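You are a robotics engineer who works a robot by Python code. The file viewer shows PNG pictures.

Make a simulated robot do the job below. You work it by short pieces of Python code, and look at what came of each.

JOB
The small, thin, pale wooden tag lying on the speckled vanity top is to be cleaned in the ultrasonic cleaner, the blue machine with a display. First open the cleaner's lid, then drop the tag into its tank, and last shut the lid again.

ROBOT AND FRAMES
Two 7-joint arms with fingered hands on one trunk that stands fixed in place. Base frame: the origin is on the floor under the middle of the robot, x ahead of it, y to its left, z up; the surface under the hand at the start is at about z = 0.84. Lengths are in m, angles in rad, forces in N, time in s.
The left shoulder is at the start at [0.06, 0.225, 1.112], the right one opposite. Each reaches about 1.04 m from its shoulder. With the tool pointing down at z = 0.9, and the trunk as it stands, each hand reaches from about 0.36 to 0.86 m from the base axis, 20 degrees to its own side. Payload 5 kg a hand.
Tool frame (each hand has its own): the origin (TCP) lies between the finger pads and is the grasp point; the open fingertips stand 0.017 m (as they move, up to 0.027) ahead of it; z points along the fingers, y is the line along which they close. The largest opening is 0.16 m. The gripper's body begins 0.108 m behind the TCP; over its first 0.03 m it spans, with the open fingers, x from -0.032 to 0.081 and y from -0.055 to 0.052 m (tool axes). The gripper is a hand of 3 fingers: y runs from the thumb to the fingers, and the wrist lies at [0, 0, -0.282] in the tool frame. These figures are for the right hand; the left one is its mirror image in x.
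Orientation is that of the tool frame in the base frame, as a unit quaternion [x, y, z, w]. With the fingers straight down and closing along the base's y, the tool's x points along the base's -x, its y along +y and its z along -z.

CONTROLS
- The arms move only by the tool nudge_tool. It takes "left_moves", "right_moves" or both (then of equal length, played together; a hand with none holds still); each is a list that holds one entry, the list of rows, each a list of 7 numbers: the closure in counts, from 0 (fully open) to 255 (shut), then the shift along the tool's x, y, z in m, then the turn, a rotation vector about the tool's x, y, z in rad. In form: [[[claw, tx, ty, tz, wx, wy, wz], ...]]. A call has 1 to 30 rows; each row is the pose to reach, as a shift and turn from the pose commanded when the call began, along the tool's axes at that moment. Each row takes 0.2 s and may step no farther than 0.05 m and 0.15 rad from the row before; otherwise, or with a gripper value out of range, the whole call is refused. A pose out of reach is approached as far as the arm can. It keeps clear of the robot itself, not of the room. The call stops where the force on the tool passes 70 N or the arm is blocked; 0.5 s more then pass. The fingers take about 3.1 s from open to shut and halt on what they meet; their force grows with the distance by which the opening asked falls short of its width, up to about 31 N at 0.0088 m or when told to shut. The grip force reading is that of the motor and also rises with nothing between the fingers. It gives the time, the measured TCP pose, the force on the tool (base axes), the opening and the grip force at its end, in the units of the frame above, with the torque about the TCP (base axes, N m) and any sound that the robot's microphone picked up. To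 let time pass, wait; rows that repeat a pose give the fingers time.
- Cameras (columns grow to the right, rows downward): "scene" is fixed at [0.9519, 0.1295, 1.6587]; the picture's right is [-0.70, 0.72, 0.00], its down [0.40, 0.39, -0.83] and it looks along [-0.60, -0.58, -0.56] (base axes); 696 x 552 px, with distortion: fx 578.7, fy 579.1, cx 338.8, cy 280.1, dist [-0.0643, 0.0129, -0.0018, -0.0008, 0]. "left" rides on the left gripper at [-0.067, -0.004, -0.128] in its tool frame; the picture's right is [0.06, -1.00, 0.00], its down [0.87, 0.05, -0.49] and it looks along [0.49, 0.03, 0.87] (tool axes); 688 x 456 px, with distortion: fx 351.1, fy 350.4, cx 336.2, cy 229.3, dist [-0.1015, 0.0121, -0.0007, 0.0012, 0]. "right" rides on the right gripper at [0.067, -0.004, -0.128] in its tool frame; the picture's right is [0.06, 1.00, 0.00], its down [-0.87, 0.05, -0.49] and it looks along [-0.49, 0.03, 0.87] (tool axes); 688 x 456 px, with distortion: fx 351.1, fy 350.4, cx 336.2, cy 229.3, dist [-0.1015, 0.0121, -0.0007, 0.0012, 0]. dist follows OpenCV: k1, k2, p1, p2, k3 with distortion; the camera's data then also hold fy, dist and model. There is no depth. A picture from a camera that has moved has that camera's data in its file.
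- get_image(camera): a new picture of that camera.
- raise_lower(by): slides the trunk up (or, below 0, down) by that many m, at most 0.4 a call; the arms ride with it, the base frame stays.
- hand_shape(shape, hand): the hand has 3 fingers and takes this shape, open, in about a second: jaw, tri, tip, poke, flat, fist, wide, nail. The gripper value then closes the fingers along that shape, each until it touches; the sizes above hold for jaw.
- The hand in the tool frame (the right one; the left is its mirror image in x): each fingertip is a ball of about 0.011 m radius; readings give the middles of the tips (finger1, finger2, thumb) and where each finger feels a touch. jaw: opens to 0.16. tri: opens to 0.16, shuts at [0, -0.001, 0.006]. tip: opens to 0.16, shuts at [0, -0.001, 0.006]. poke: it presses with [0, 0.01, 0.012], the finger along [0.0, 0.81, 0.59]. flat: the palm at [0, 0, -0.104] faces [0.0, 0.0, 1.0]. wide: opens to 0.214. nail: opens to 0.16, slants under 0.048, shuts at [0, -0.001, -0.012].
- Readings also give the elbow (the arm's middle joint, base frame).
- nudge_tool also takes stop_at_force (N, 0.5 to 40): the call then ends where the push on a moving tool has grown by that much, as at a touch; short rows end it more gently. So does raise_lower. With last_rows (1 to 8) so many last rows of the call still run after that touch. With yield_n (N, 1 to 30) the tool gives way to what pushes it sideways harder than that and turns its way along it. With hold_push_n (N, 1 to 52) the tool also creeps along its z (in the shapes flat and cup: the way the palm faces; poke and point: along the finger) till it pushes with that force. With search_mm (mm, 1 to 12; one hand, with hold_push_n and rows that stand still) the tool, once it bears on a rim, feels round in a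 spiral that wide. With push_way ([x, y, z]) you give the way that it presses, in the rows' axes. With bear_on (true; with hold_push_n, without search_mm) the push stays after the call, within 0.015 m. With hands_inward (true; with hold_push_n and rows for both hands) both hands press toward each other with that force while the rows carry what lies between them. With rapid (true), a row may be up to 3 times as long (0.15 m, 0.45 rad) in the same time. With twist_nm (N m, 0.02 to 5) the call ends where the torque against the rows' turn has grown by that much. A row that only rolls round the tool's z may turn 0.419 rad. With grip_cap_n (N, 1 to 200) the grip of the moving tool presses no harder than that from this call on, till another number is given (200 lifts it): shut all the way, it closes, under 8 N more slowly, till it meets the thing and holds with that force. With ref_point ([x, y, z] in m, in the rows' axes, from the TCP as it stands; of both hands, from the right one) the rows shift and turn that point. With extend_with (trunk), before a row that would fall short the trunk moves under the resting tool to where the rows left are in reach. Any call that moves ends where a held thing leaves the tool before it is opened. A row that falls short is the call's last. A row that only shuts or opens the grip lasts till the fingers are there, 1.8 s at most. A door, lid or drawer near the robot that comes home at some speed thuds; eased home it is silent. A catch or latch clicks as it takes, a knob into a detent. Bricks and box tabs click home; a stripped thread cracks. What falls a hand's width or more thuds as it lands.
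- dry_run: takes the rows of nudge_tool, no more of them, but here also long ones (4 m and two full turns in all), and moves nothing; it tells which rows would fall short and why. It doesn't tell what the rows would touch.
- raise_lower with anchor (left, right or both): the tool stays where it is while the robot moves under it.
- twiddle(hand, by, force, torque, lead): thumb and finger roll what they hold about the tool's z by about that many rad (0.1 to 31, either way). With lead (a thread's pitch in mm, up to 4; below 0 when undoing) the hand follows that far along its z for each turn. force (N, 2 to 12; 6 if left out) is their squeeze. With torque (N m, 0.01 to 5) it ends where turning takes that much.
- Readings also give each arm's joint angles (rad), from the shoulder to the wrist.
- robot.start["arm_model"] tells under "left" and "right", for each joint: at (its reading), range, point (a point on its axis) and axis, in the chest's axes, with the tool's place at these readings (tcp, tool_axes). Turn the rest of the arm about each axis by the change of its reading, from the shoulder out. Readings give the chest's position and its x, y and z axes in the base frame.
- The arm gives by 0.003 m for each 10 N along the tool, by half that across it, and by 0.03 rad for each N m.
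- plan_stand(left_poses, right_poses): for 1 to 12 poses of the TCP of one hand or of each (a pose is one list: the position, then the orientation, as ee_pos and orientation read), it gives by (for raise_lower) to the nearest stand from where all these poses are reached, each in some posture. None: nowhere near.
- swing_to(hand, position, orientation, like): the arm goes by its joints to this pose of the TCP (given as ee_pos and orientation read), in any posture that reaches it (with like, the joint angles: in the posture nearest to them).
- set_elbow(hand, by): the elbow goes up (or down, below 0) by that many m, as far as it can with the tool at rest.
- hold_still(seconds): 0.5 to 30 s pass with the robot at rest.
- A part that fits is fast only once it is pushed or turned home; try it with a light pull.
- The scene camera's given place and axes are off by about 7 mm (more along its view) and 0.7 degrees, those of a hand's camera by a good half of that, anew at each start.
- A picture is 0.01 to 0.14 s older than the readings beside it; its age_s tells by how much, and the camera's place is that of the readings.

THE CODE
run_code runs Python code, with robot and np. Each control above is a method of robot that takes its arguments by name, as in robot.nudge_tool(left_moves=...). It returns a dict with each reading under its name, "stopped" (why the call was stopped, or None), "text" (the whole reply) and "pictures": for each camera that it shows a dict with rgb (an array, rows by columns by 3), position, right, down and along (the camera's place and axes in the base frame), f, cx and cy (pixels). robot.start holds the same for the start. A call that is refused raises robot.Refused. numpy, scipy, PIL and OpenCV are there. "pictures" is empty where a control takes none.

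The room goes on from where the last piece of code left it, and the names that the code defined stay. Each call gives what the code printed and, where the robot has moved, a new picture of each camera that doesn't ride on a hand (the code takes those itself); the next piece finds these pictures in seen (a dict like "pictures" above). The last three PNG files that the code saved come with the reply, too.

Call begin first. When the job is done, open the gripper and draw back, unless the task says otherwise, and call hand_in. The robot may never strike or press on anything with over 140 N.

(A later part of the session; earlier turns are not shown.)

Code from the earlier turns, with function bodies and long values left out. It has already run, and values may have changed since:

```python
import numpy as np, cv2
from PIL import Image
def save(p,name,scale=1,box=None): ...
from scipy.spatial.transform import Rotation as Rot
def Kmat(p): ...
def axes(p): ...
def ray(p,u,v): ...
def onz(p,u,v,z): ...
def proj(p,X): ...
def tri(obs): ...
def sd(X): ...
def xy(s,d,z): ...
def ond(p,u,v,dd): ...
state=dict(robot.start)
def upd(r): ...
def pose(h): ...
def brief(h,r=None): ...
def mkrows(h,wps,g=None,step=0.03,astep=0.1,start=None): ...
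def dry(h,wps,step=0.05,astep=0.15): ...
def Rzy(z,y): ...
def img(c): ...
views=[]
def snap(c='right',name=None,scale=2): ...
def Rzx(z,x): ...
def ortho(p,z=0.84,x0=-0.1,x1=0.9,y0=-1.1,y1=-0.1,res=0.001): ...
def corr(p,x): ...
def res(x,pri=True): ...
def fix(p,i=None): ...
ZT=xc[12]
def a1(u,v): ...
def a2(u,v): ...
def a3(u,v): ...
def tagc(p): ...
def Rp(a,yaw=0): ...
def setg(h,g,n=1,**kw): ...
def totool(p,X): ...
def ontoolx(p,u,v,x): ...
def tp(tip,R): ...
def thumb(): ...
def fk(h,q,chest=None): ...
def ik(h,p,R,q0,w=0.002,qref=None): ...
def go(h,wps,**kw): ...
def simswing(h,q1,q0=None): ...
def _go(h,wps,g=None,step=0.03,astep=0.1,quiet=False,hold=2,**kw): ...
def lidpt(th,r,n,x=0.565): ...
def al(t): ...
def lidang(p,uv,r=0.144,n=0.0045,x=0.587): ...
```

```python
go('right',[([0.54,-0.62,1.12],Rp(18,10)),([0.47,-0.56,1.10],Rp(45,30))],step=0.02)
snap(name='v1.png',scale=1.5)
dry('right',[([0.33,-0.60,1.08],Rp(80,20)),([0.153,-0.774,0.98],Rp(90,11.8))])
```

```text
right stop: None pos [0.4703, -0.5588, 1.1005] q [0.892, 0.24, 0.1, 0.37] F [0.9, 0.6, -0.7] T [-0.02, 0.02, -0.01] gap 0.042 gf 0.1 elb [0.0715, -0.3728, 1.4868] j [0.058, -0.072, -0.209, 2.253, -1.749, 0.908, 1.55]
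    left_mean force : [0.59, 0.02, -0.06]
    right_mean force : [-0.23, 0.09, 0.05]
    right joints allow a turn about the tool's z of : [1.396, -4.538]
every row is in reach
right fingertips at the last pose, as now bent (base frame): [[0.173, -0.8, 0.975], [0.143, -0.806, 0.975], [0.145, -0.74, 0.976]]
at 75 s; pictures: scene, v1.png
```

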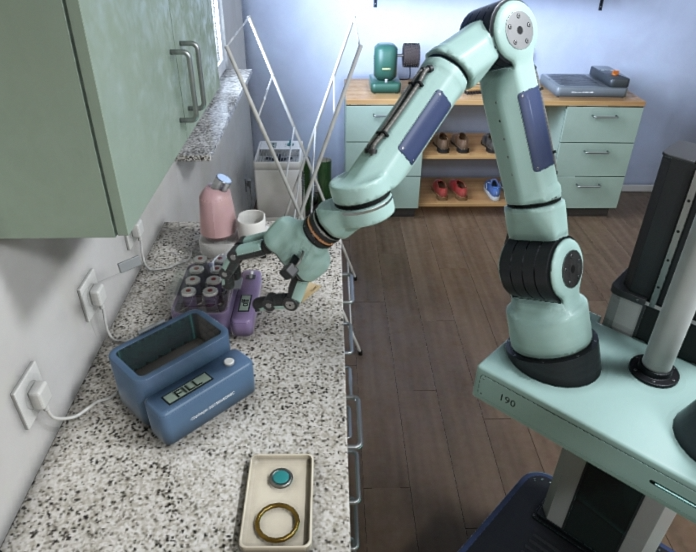

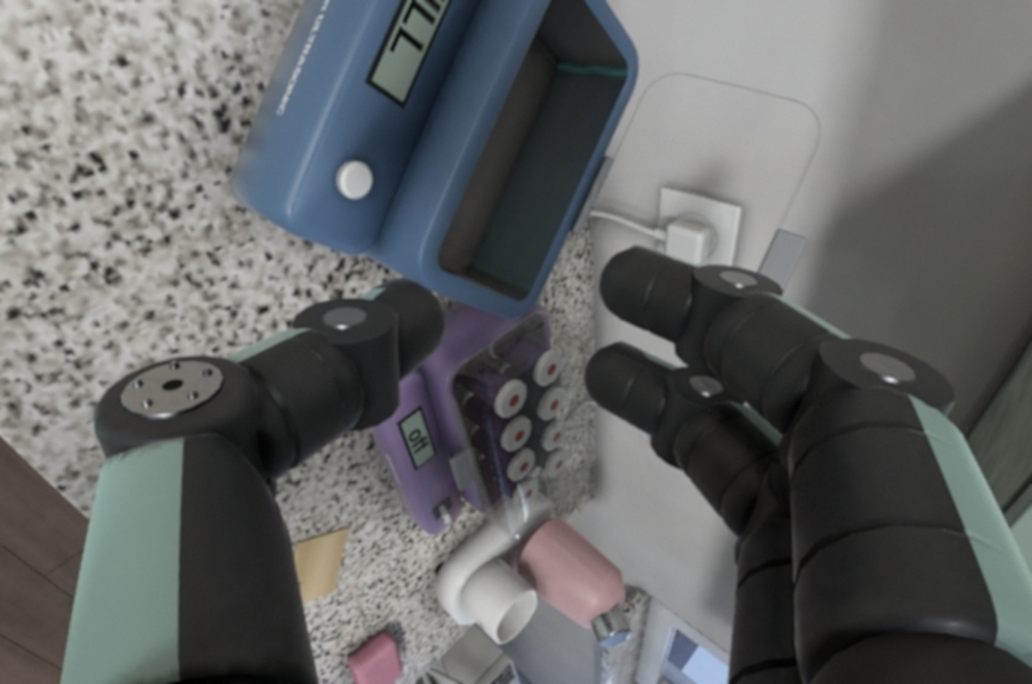

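```python
P=fix(views[-1]);Popen=P
def ony(p,u,v,y):
    o,d=ray(p,u,v);return o+d*(y-o[1])/d[1]
print('floor',ony(P,520/1.5,165/1.5,-0.745),ony(P,485/1.5,235/1.5,-0.745))
print('tab',tri([(P,807/1.5,237/1.5),(fix(views[-2]),473/1.5,232/1.5)]))
go('right',[([0.33,-0.60,1.08],Rp(80,20)),([0.153,-0.774,0.96],Rp(90,11.8))])
r=upd(robot.hand_shape(shape='nail',hand='right'));print(r['text'])
ims=[]
for g in (100,140,160,180):
    r=setg('right',g,3);print(g,r['right_finger_gap'],r['right_fingertips'])
    ims.append(snap()['rgb'])
Image.fromarray(np.vstack([np.hstack(ims[:2]),np.hstack(ims[2:])])).save('v1.png')
```

```text
floor [ 0.5685 -0.745   0.9006] [ 0.5091 -0.745   0.8971]
tab (array([ 0.5886, -0.8015,  1.0999]), [0.0007, 0.0007])
right stop: None pos [0.1508, -0.7729, 0.9608] q [0.995, 0.102, -0.004, -0.002] F [0.0, -0.2, -0.5] T [0.03, -0.01, 0.01] gap 0.042 gf 0.0 elb [0.1562, -0.4641, 1.4171] j [0.705, 0.319, -0.853, 1.648, -0.044, 1.101, -0.538]
    left_mean force : [0.23, -0.38, 0.12]
    right_mean force : [0.0, -0.29, -0.46]
    right joints allow a turn about the tool's z of : [5.236, -2.618]
clock: 79.8
left_ee_pos: [0.6004, 0.176, 1.2988]
left_orientation: [0.488, 0.536, -0.461, 0.511]
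left_force: [-0.4, 0.1, -0.3]
left_torque: [0.01, -0.02, 0.03]
left_finger_gap: 0.1599
left_finger_force: 0.0
left_shape: jaw
left_fingertips: [[-0.0152, 0.0911, 0.0061], [0.0155, 0.0902, 0.0056], [0.0004, -0.0922, 0.0048]]
left_joint angles: [0.227, 0.391, -0.075, 1.538, 0.518, 1.96, -1.087]
left_elbow: [0.2423, 0.3923, 1.4311]
right_ee_pos: [0.1508, -0.7727, 0.9611]
right_orientation: [0.995, 0.102, -0.004, -0.001]
right_force: [0.4, -0.7, -0.7]
right_torque: [-0.03, -0.02, -0.01]
right_finger_gap: 0.1491
right_finger_force: 0.1
right_shape: nail
right_fingertips: [[0.0147, 0.0893, 0.0067], [-0.0156, 0.0895, 0.0069], [0.0002, -0.0874, 0.0058]]
right_joint angles: [0.705, 0.319, -0.853, 1.648, -0.044, 1.1, -0.538]
right_elbow: [0.1562, -0.4641, 1.4171]
trunk travel left (down, up): [-0.5, 0.09]
chest position: [0.0003, 0.0006, 1.1121]
chest axes: [[1.0, 0.0, -0.0001], [0.0, 1.0, 0.0001], [0.0001, -0.0001, 1.0]]
100 0.0962 [[0.0154, 0.0578, 0.007], [-0.0151, 0.0577, 0.0061], [0.0, -0.0599, 0.0049]]
140 0.0722 [[0.0148, 0.0452, 0.0058], [-0.0151, 0.0446, 0.0054], [0.0003, -0.0476, 0.0056]]
160 0.0584 [[0.0146, 0.0408, -0.0037], [-0.0151, 0.0395, -0.0028], [-0.0002, -0.0408, -0.0044]]
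180 0.048 [[0.0148, 0.0338, -0.0108], [-0.016, 0.0342, -0.0117], [0.0003, -0.0349, -0.0126]]
at 87 s; pictures: scene, v1.png
```

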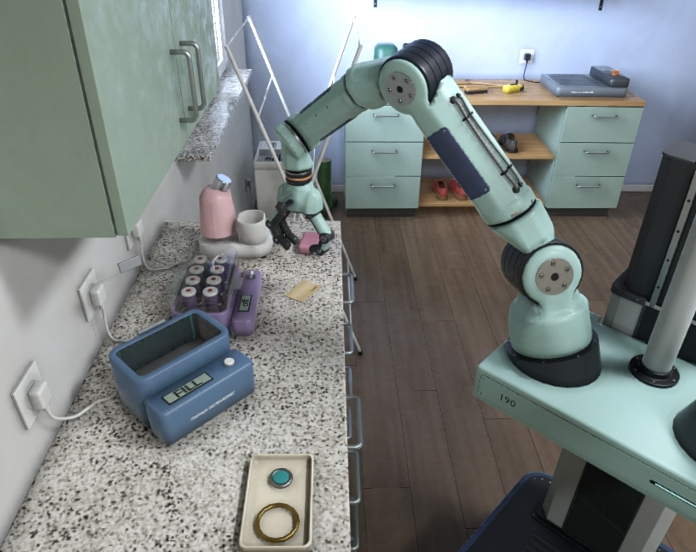

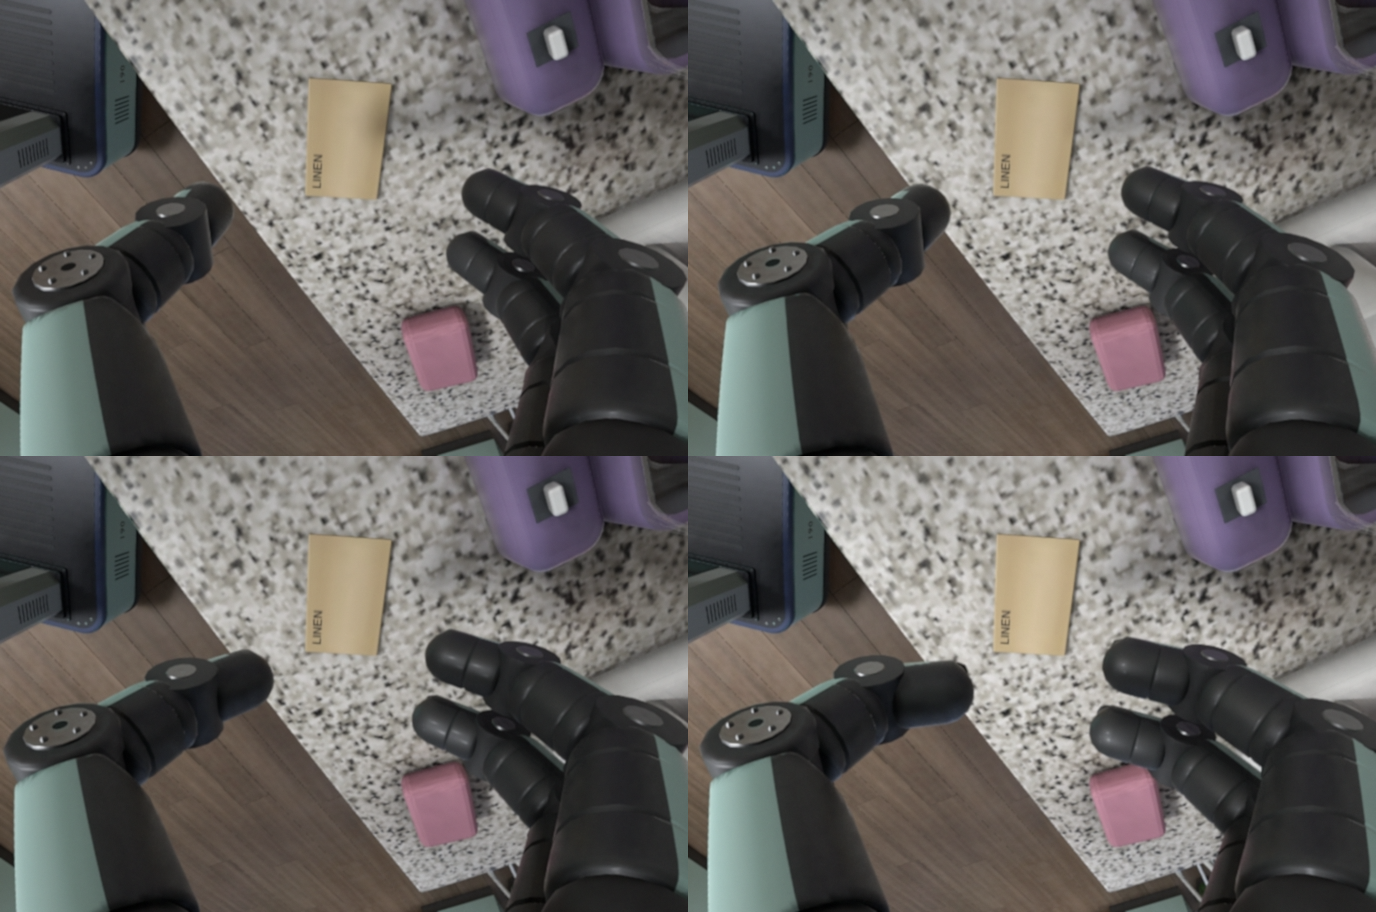

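```python
P=fix(views[-1]);save(P,'v1.png',6,(215,160,465,320))
print(tagc(P))
print(ontoolx(P,272,208,0.0))
```

```text
((152.197265625, -772.9932861328125), (83.99100494384766, 54.42858123779297), 11.760414123535156)
[ 0.     -0.0345  0.0151]
at 87 s; pictures: v1.png
```

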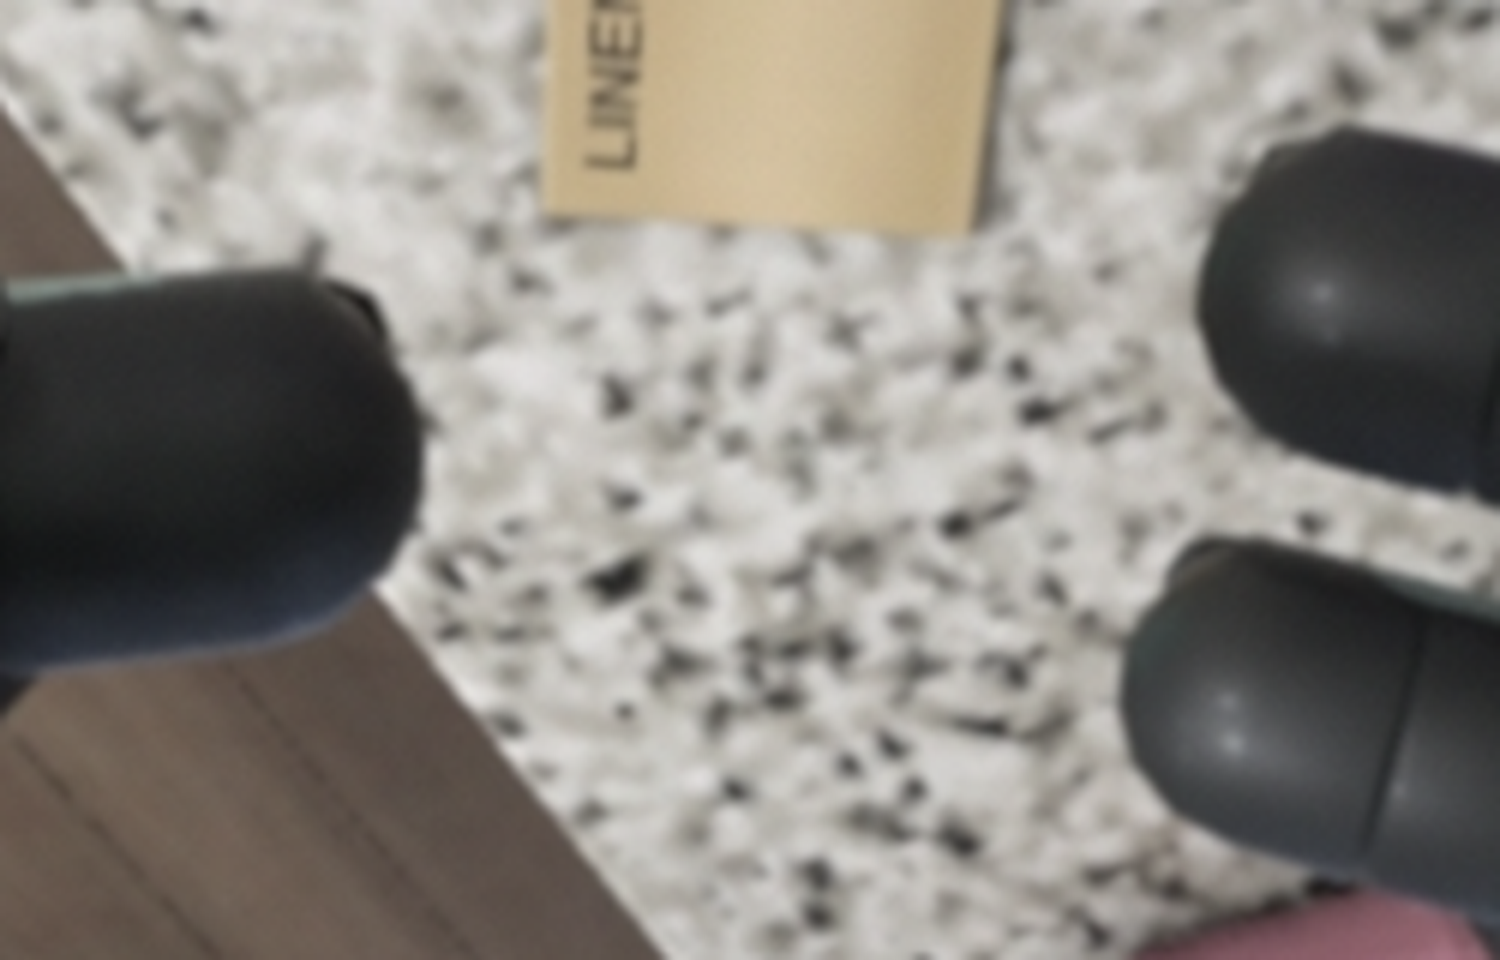

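```python
Rg=Rp(90,11.8); C=np.array([0.1526,-0.7734,ZT])
go('right',[(C+[0,0,0.022],Rg)],g=172,step=0.015,hold=4)
print(state['right_fingertips'])
P=fix(snap(name='v1.png',scale=2))
t,R=pose('right')
save(img('scene'),'s1.png',6,(240,220,370,330))
```

```text
right stop: None pos [0.1537, -0.7729, 0.8614] q [0.995, 0.102, -0.001, 0.002] F [0.2, -0.1, -0.7] T [-0.03, 0.02, -0.02] gap 0.0515 gf 0.0 elb [0.1804, -0.5042, 1.377] j [0.836, 0.473, -0.747, 1.707, 0.183, 0.876, -0.592]
    left_mean force : [0.25, -0.31, -0.08]
    right_mean force : [0.12, 0.04, -0.17]
    right joints allow a turn about the tool's z of : [5.061, -3.142]
[[0.0152, 0.0368, -0.0092], [-0.0144, 0.0367, -0.0085], [0.0003, -0.0369, -0.0103]]
at 89 s; pictures: scene, v1.png, s1.png
```

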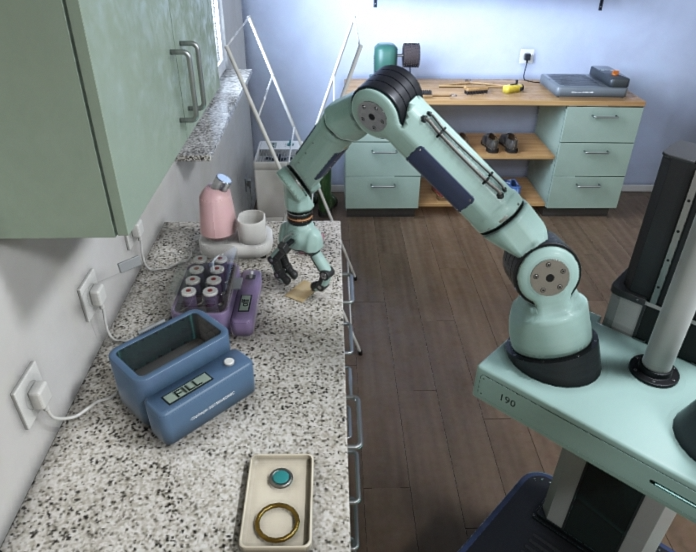

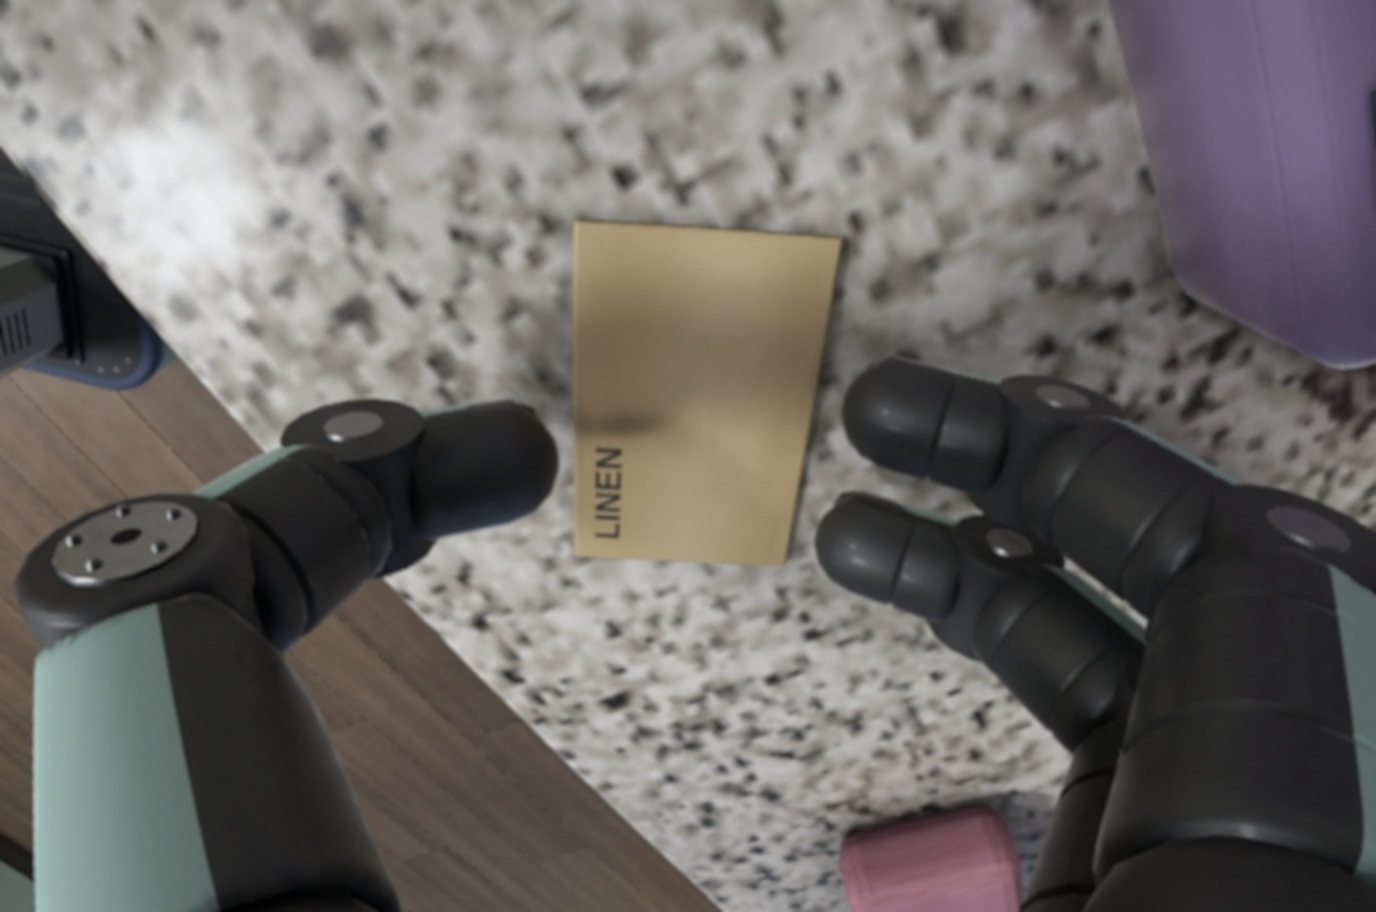

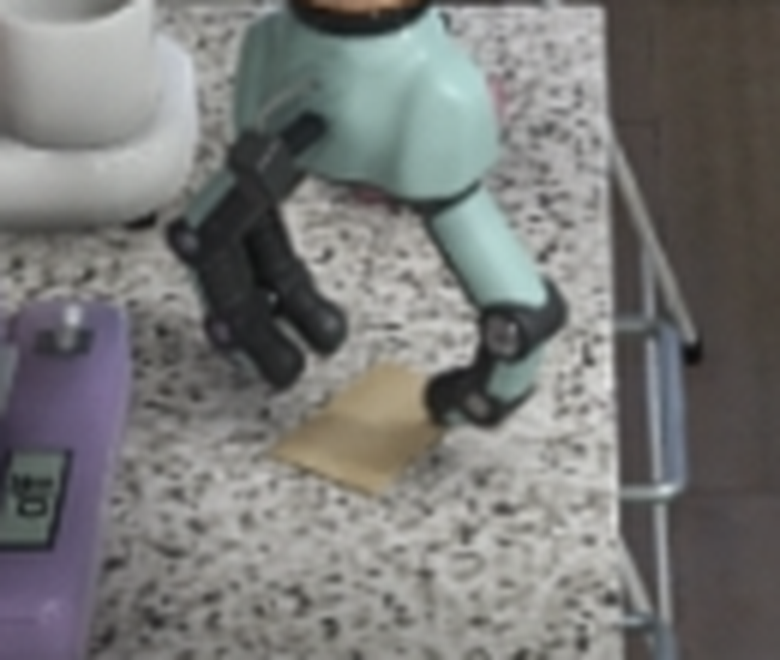

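```python
print([totool(P,onz(P,u/2,v/2,ZT+0.001)) for u,v in [(574,221),(842,238),(785,566),(575,555)]])
r=go('right',[(C+[0,0,-0.004],Rg)],step=0.002,stop_at_force=2,hold=0)
r=setg('right',172,5,hold_push_n=3);brief('right',r);print(r['right_fingertips'])
P=fix(snap(name='v1.png',scale=2))
```

```text
[array([ 0.0393, -0.0282,  0.0217]), array([0.0395, 0.0268, 0.0219]), array([-0.0457,  0.0271,  0.0221]), array([-0.0456, -0.0282,  0.0219])]
right stop: stopped in row 11 (right hand): the force on the tool changed by as much as was asked; the commanded pose now lies on the row's line, as far along as the tool got pos [0.1543, -0.772, 0.8426] q [0.995, 0.103, 0.002, -0.001] F [0.1, 0.8, 1.3] T [-0.01, -0.03, 0.0] gap 0.0515 gf 0.2 elb [0.1821, -0.514, 1.3632] j [0.869, 0.504, -0.717, 1.703, 0.223, 0.852, -0.611]
    right_touch : [None, [-0.0214, 0.032, 0.0034], [-0.0049, -0.032, 0.003]]
    right joints allow a turn about the tool's z of : [5.061, -3.316]
    stopped in row 11 (right hand) : the force on the tool changed by as much as was asked; the commanded pose now lies on the row's line, as far along as the tool got
right stop: None pos [0.1544, -0.7723, 0.8427] q [0.995, 0.103, 0.002, 0.0] F [-0.2, 0.4, 3.5] T [-0.05, 0.05, -0.03] gap 0.0514 gf 0.0 elb [0.1821, -0.514, 1.3632] j [0.871, 0.506, -0.717, 1.702, 0.223, 0.85, -0.611]
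    left_mean force : [0.1, -0.24, 0.17]
    right_mean force : [0.21, 0.16, 3.05]
    right_touch : [None, [-0.0178, 0.0323, 0.0031], [-0.0039, -0.0316, 0.0029]]
    right joints allow a turn about the tool's z of : [5.061, -3.316]
[[0.0152, 0.0368, -0.0092], [-0.0144, 0.0367, -0.0085], [0.0003, -0.0369, -0.0103]]
at 93 s; pictures: scene, v1.png
```

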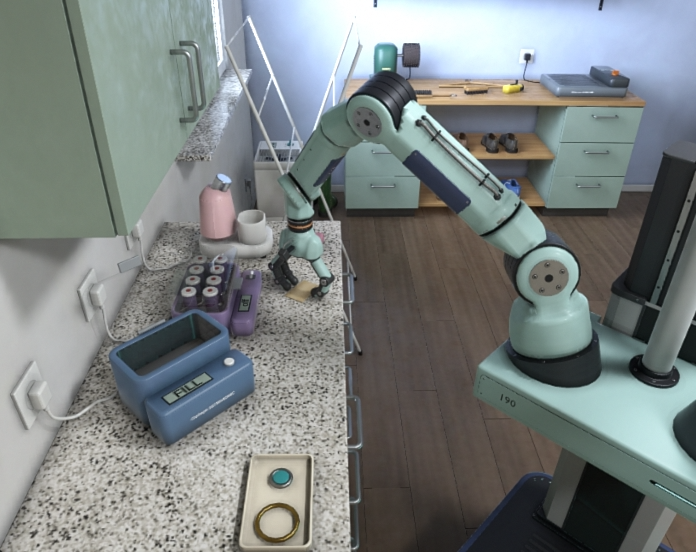

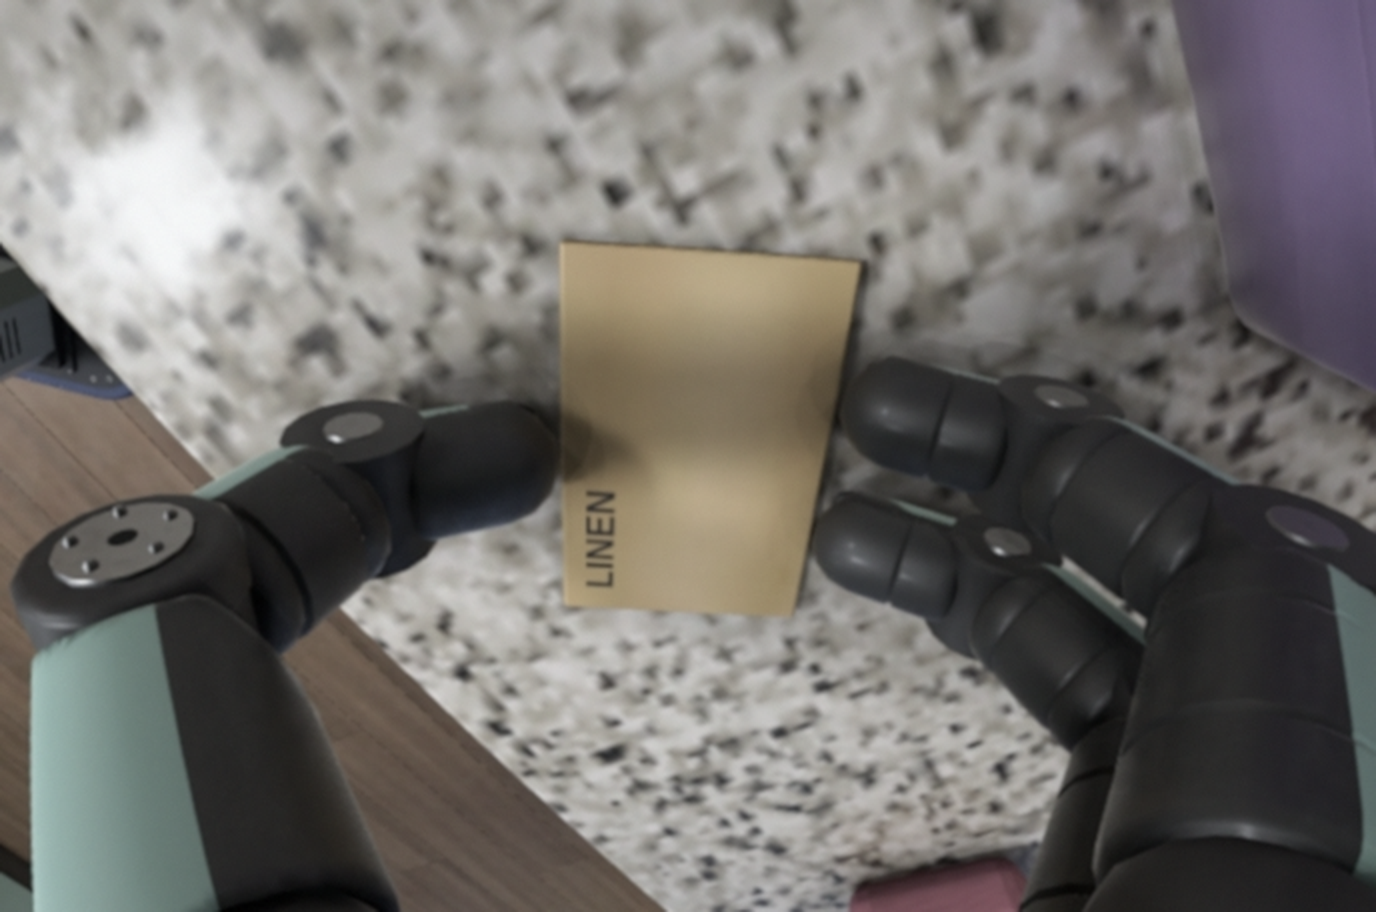

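```python
print([totool(P,onz(P,u/2,v/2,ZT+0.001)) for u,v in [(560,242),(862,261),(795,617),(564,605)]])
r=setg('right',181,3,grip_cap_n=5);brief('right',r);print(r['right_fingertips'])
r=setg('right',181,8,hold_push_n=3);brief('right',r);print(r['right_fingertips'])
P=fix(snap(name='v1.png',scale=2))
```

```text
[array([ 0.0399, -0.0269,  0.0033]), array([0.0401, 0.0278, 0.0033]), array([-0.0451,  0.0282,  0.003 ]), array([-0.0448, -0.0272,  0.003 ])]
right stop: None pos [0.1546, -0.7729, 0.8425] q [0.995, 0.103, 0.002, 0.0] F [-0.9, -0.1, 1.5] T [-0.02, -0.02, -0.02] gap 0.0503 gf 4.7 elb [0.1846, -0.5128, 1.3614] j [0.871, 0.506, -0.716, 1.703, 0.227, 0.848, -0.611]
    left_mean force : [0.08, -0.09, -0.12]
    right_mean force : [0.18, 0.05, 1.59]
    right_touch : [[0.0148, 0.0284, -0.0004], [-0.0149, 0.0285, -0.0013], [-0.0004, -0.0271, -0.0009]]
    right joints allow a turn about the tool's z of : [5.061, -3.316]
[[0.0153, 0.0337, -0.0102], [-0.0147, 0.0342, -0.0098], [0.0002, -0.034, -0.012]]
right stop: None pos [0.1547, -0.773, 0.8421] q [0.995, 0.102, 0.003, 0.001] F [-0.4, -0.1, 2.8] T [-0.06, 0.0, 0.0] gap 0.0501 gf 4.6 elb [0.1846, -0.5128, 1.3614] j [0.873, 0.506, -0.716, 1.705, 0.229, 0.843, -0.611]
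    left_mean force : [0.03, -0.01, 0.11]
    right_mean force : [-0.03, 0.3, 2.26]
    right_touch : [[0.0143, 0.028, -0.0022], [-0.0149, 0.0278, -0.0015], [-0.0013, -0.0274, -0.0004]]
    right joints allow a turn about the tool's z of : [5.061, -3.316]
[[0.0153, 0.0337, -0.0102], [-0.0147, 0.0342, -0.0098], [0.0, -0.0343, -0.0123]]
at 96 s; pictures: scene, v1.png
```

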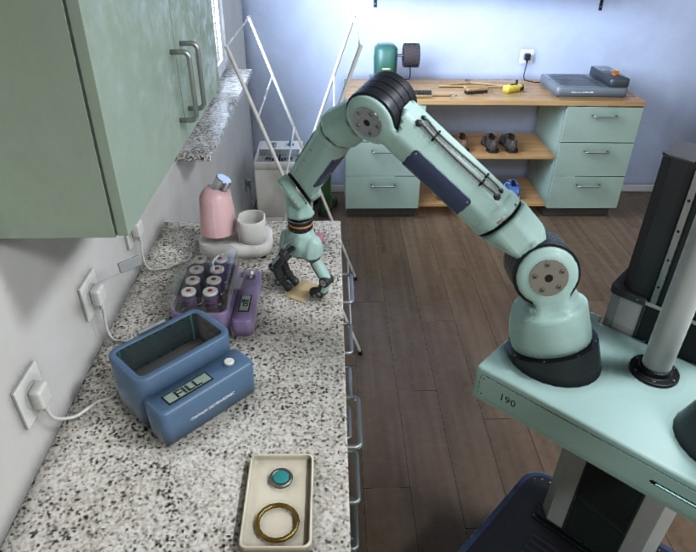

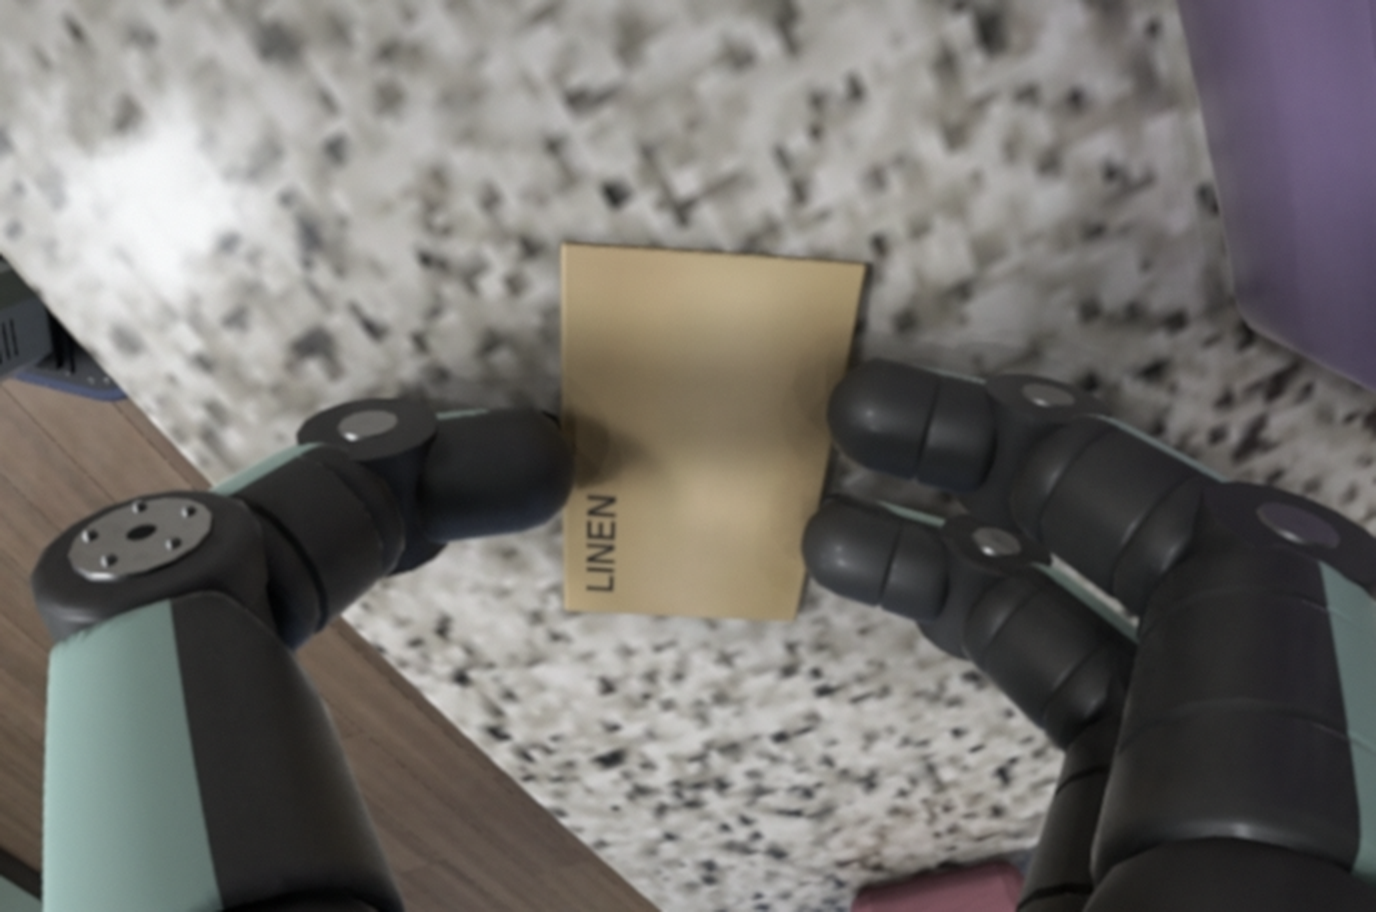

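```python
r=setg('right',255,3,grip_cap_n=5,hold_push_n=3);brief('right',r)
t,R=pose('right')
go('right',[(t+[0,0,0.03],None)],step=0.005,hold=3)
P=fix(snap(name='v1.png',scale=2))
save(img('scene'),'s1.png',6,(240,220,370,330))
```

```text
right stop: None pos [0.1547, -0.7731, 0.842] q [0.995, 0.102, 0.003, 0.001] F [0.6, 0.2, 2.3] T [-0.08, -0.02, 0.04] gap 0.05 gf 4.6 elb [0.1815, -0.5156, 1.3656] j [0.873, 0.506, -0.716, 1.705, 0.229, 0.843, -0.611]
    left_mean force : [-0.09, -0.09, -0.09]
    right_mean force : [-0.01, 0.64, 2.76]
    right_touch : [[0.0147, 0.0278, -0.0018], [-0.0153, 0.0281, -0.0015], [-0.001, -0.0273, -0.0007]]
    right joints allow a turn about the tool's z of : [5.061, -3.316]
right stop: None pos [0.1539, -0.7742, 0.869] q [0.995, 0.102, 0.002, -0.002] F [-1.0, 0.3, -0.4] T [-0.03, -0.01, -0.02] gap 0.0493 gf 5.5 elb [0.1783, -0.505, 1.381] j [0.84, 0.461, -0.745, 1.696, 0.166, 0.904, -0.593]
    left_mean force : [0.28, -0.12, 0.24]
    right_mean force : [-0.08, -0.02, -0.44]
    right_touch : [[0.0159, 0.0283, 0.0006], [-0.0153, 0.028, -0.0002], [0.0002, -0.0269, -0.0023]]
    right joints allow a turn about the tool's z of : [5.061, -3.142]
at 99 s; pictures: scene, v1.png, s1.png
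```

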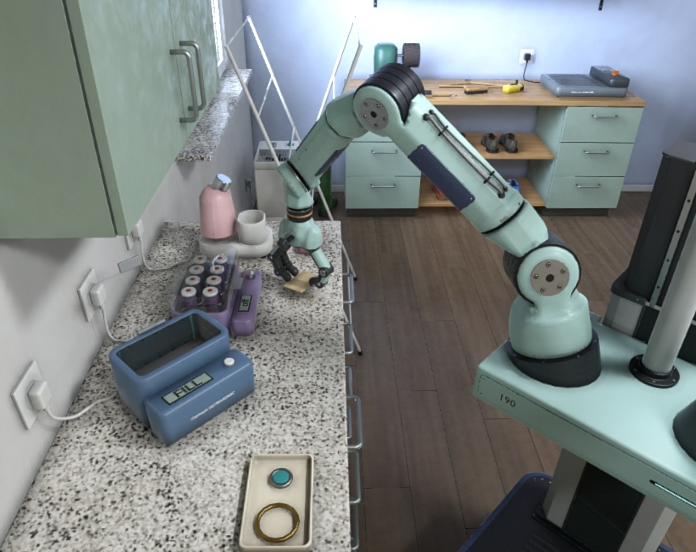

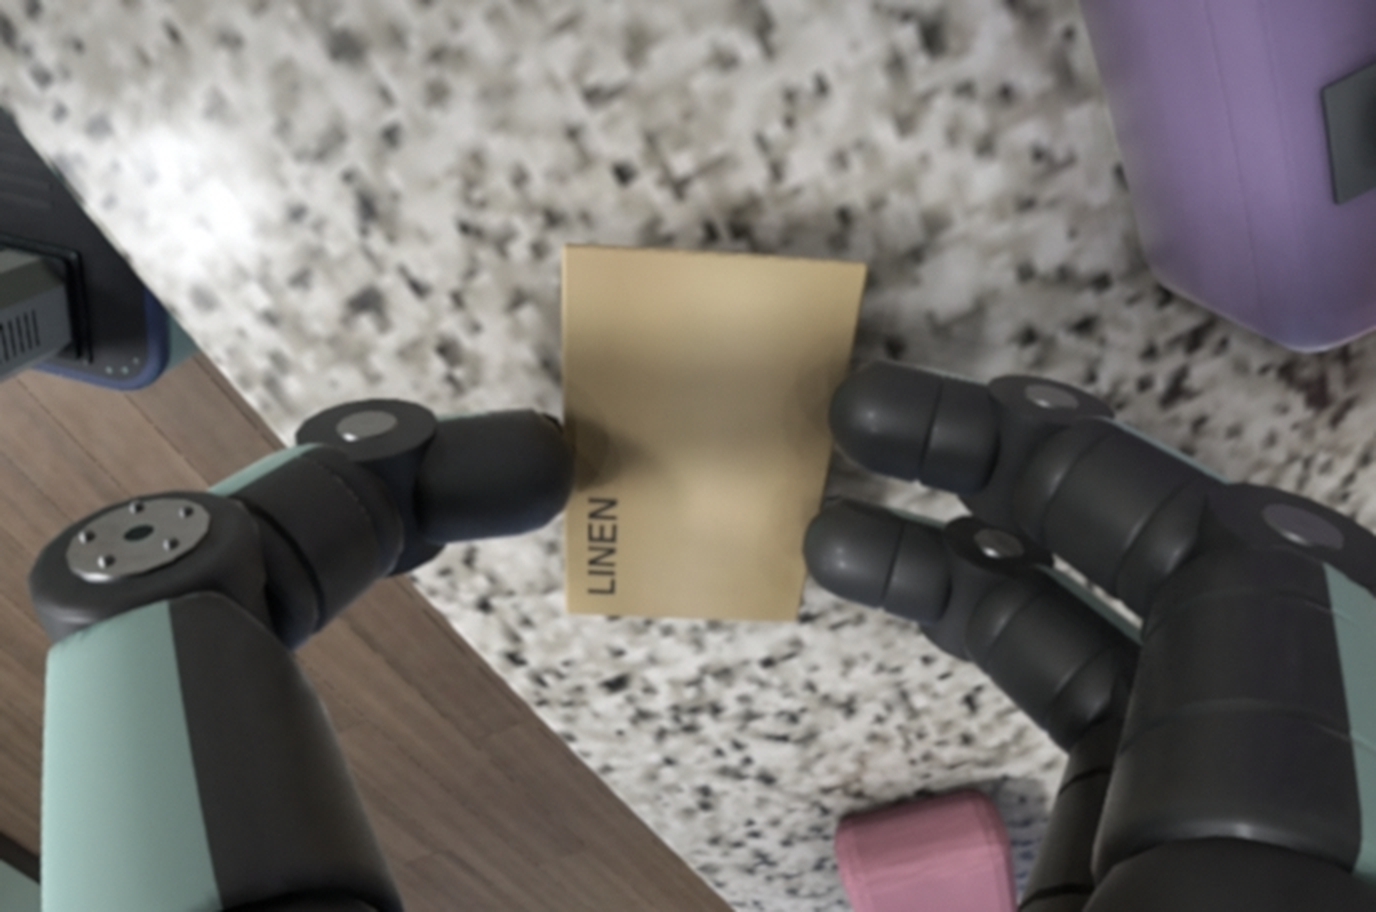

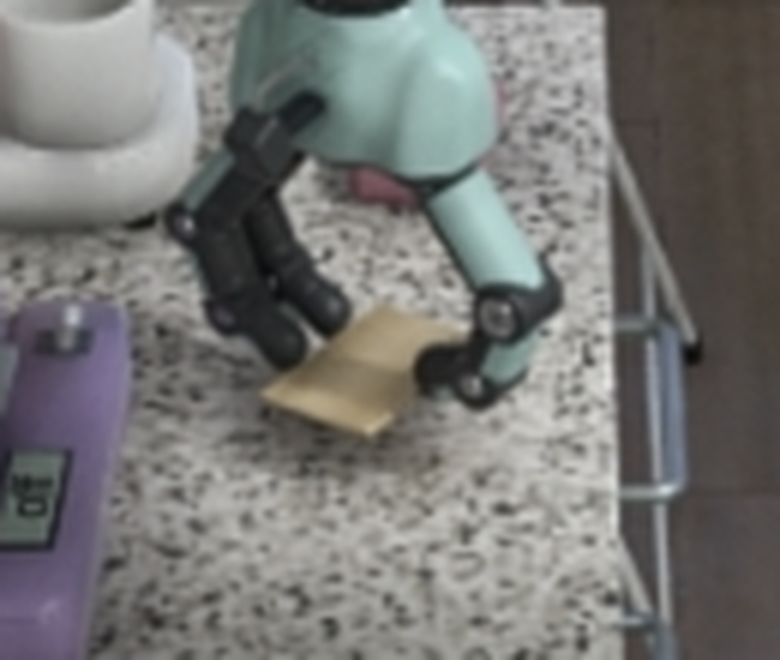

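```python
def Rd(a,yaw=0):
    a=np.radians(a); return Rot.from_euler('z',yaw,degrees=True)*Rzx([0,-np.cos(a),-np.sin(a)],[0,np.sin(a),-np.cos(a)])
t,R=pose('right')
W=[([0.16,-0.77,1.0],R),([0.40,-0.56,1.03],Rd(85,-10)),([0.55,-0.60,1.02],Rd(55)),([0.555,-0.69,1.0],Rd(55)),([0.555,-0.697,0.955],Rd(60))]
dry('right',W)
go('right',W[:1],step=0.015)
go('right',W[1:2],step=0.015,astep=0.06)
P=fix(snap(name='v1.png',scale=1.2))
```

```text
every row is in reach
right fingertips at the last pose, as now bent (base frame): [[0.588, -0.677, 0.958], [0.588, -0.703, 0.973], [0.52, -0.689, 0.968]]
right stop: None pos [0.1589, -0.768, 1.0007] q [0.995, 0.102, 0.002, -0.001] F [-0.2, -0.5, 0.4] T [0.01, 0.03, 0.0] gap 0.0493 gf 4.7 elb [0.1371, -0.4512, 1.4342] j [0.668, 0.248, -0.846, 1.616, -0.145, 1.192, -0.497]
    left_mean force : [0.0, -0.14, -0.23]
    right_mean force : [-0.01, 0.28, 0.33]
    right_touch : [[0.0147, 0.0284, -0.0007], [-0.0153, 0.0277, -0.0003], [-0.001, -0.0271, -0.0021]]
    right joints allow a turn about the tool's z of : [5.236, -2.618]
right stop: None pos [0.3998, -0.5615, 1.0299] q [0.764, 0.644, -0.033, 0.03] F [-1.2, -0.2, -0.6] T [0.04, 0.02, 0.0] gap 0.0493 gf 4.7 elb [0.1292, -0.3853, 1.475] j [0.112, 0.091, -0.496, 1.895, -0.703, 1.122, -0.538]
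    left_mean force : [0.17, 0.31, -0.19]
    right_mean force : [0.17, 0.01, -0.15]
    right_touch : [[0.0148, 0.0285, 0.0007], [-0.0151, 0.028, 0.0001], [-0.0002, -0.0263, -0.0023]]
    right joints allow a turn about the tool's z of : [3.491, -2.443]
at 106 s; pictures: scene, v1.png
```

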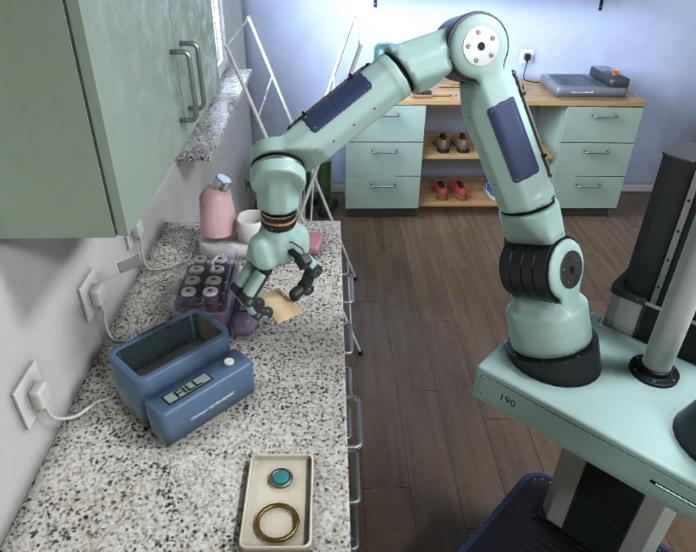

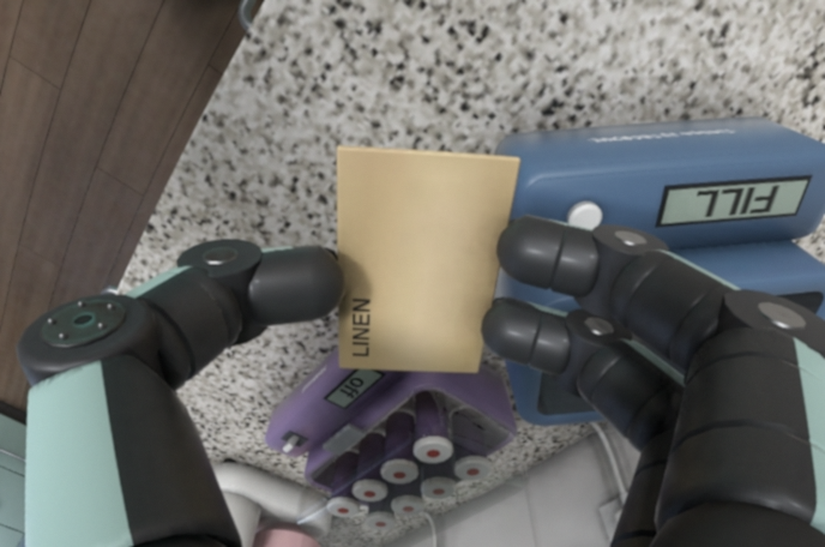

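```python
go('right',W[2:3],step=0.015,astep=0.06)
r=go('right',[([0.56,-0.692,1.0],Rd(55))],step=0.008,stop_at_force=4)
P=fix(snap(name='v1.png',scale=1.5))
save(img('scene'),'s1.png',3,(60,160,400,460))
```

```text
right stop: None pos [0.5491, -0.6, 1.0206] q [0.677, 0.672, -0.213, 0.212] F [-1.0, 0.6, -0.8] T [0.01, -0.02, 0.0] gap 0.0492 gf 5.1 elb [0.2688, -0.3426, 1.4382] j [-0.127, 0.45, -0.571, 1.719, -1.178, 1.019, -0.066]
    left_mean force : [0.12, -0.01, -0.2]
    right_mean force : [0.61, 0.36, 0.2]
    right_touch : [[0.0157, 0.0279, 0.0004], [-0.0153, 0.028, -0.0002], [0.0002, -0.0265, -0.0024]]
    right joints allow a turn about the tool's z of : [5.061, -2.967]
right stop: None pos [0.5608, -0.6924, 0.9986] q [0.674, 0.675, -0.213, 0.212] F [0.0, 0.2, 0.4] T [0.03, 0.01, 0.06] gap 0.0492 gf 5.0 elb [0.2913, -0.3743, 1.4041] j [0.089, 0.541, -0.538, 1.534, -1.065, 0.913, -0.234]
    left_mean force : [-0.02, 0.17, 0.31]
    right_mean force : [0.29, -0.46, -0.06]
    right_touch : [[0.0152, 0.0281, -0.0005], [-0.0146, 0.0279, -0.0005], [-0.0004, -0.0265, -0.0017]]
    right joints allow a turn about the tool's z of : [4.887, -2.793]
at 114 s; pictures: scene, v1.png, s1.png
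```

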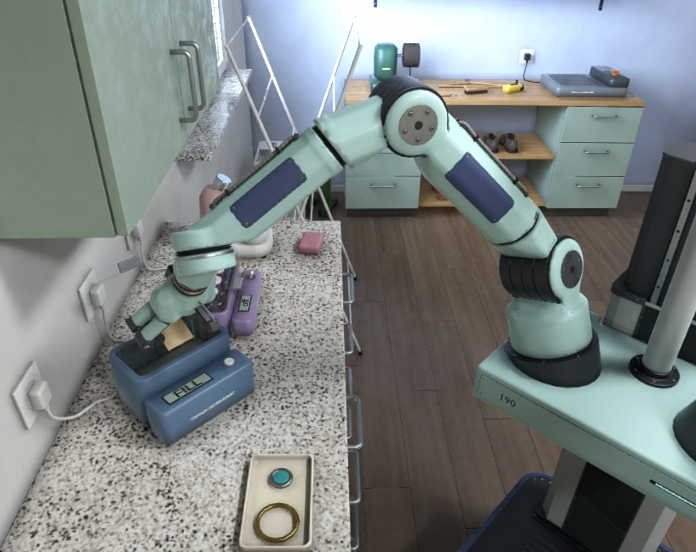

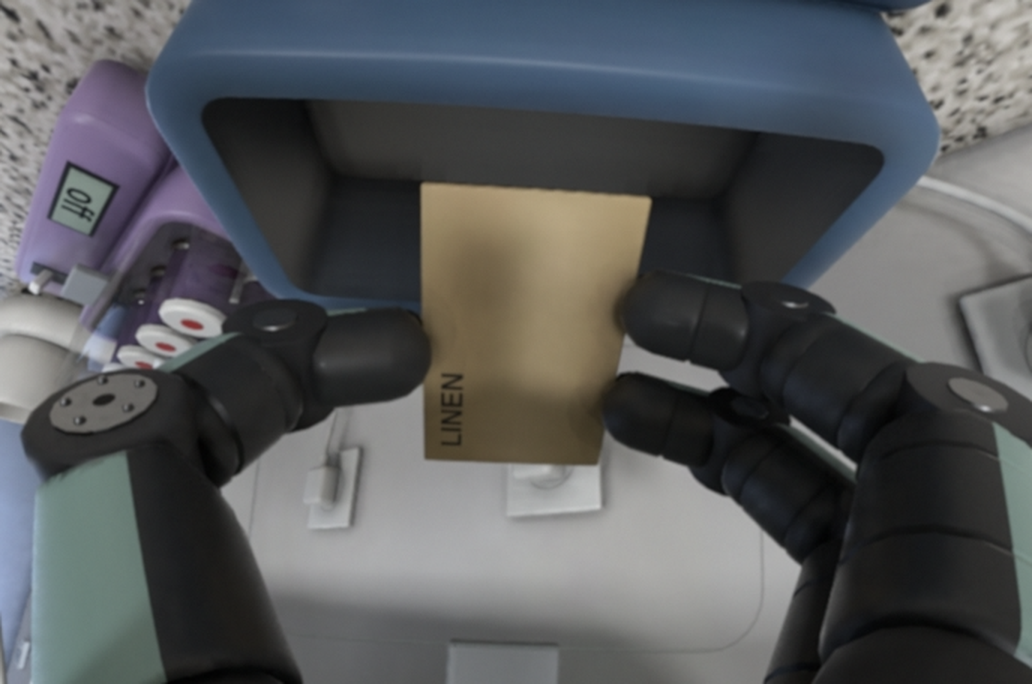

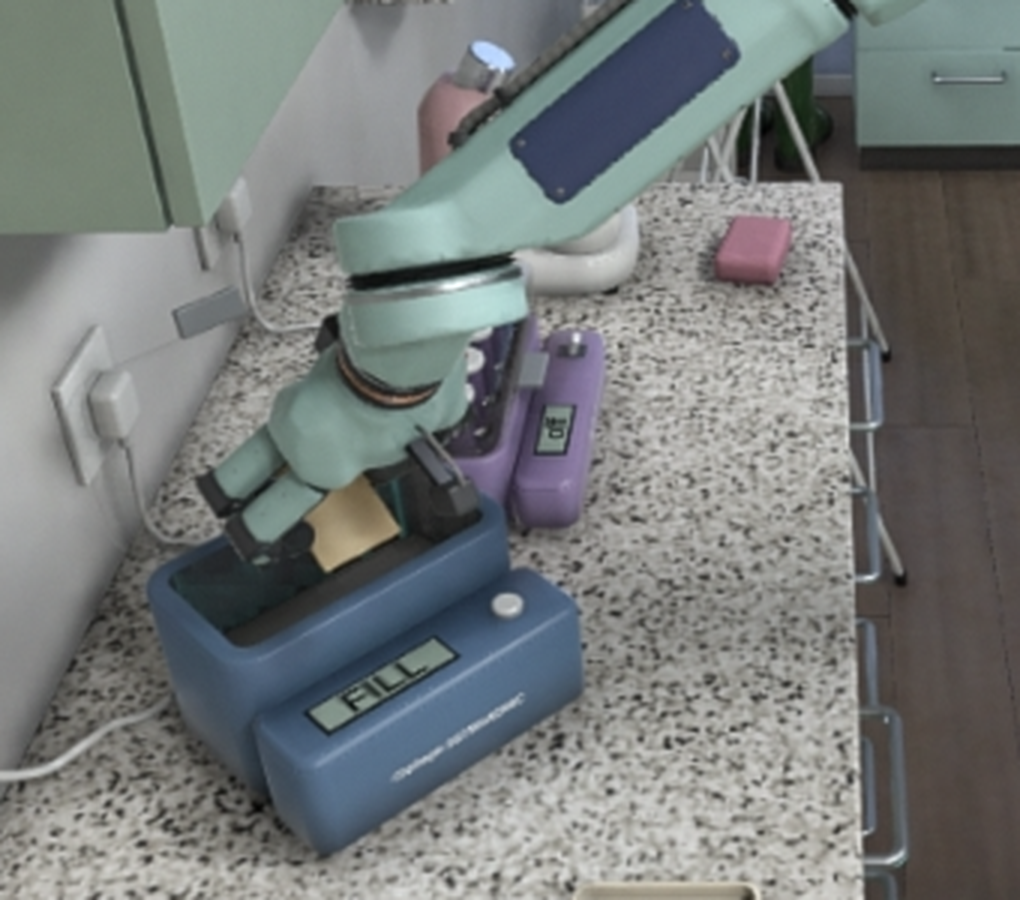

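```python
print(onz(P,500/1.5,106/1.5,0.9575),onz(P,380/1.5,300/1.5,0.9575))
r=go('right',[([0.564,-0.696,0.98],Rd(58)),([0.565,-0.696,0.952],Rd(61))],step=0.005,stop_at_force=2.5)
t,R=pose('right');print([t+R.apply(c) for c in ([0.04,0.027,0],[0.04,-0.027,0],[-0.045,0.027,0],[-0.045,-0.027,0])])
P=fix(snap(name='v1.png',scale=1.5))
save(img('scene'),'s1.png',3,(60,160,400,460))
```

```text
[ 0.5516 -0.6502  0.9575] [ 0.5081 -0.7478  0.9575]
right stop: None pos [0.5632, -0.6958, 0.9524] q [0.683, 0.686, -0.176, 0.177] F [0.4, -0.2, -0.2] T [0.01, 0.01, 0.03] gap 0.0492 gf 5.2 elb [0.3027, -0.3985, 1.3827] j [0.215, 0.593, -0.454, 1.477, -0.934, 0.878, -0.339]
    left_mean force : [0.21, 0.24, 0.11]
    right_mean force : [0.45, -0.01, 0.41]
    right_touch : [[0.0149, 0.0279, -0.0001], [-0.0145, 0.028, -0.0002], [0.0001, -0.0269, -0.0015]]
    right joints allow a turn about the tool's z of : [4.887, -2.793]
[array([ 0.59  , -0.6607,  0.9331]), array([ 0.5361, -0.6609,  0.933 ]), array([ 0.5904, -0.7351,  0.9742]), array([ 0.5364, -0.7353,  0.9742])]
at 116 s; pictures: scene, v1.png, s1.png
```

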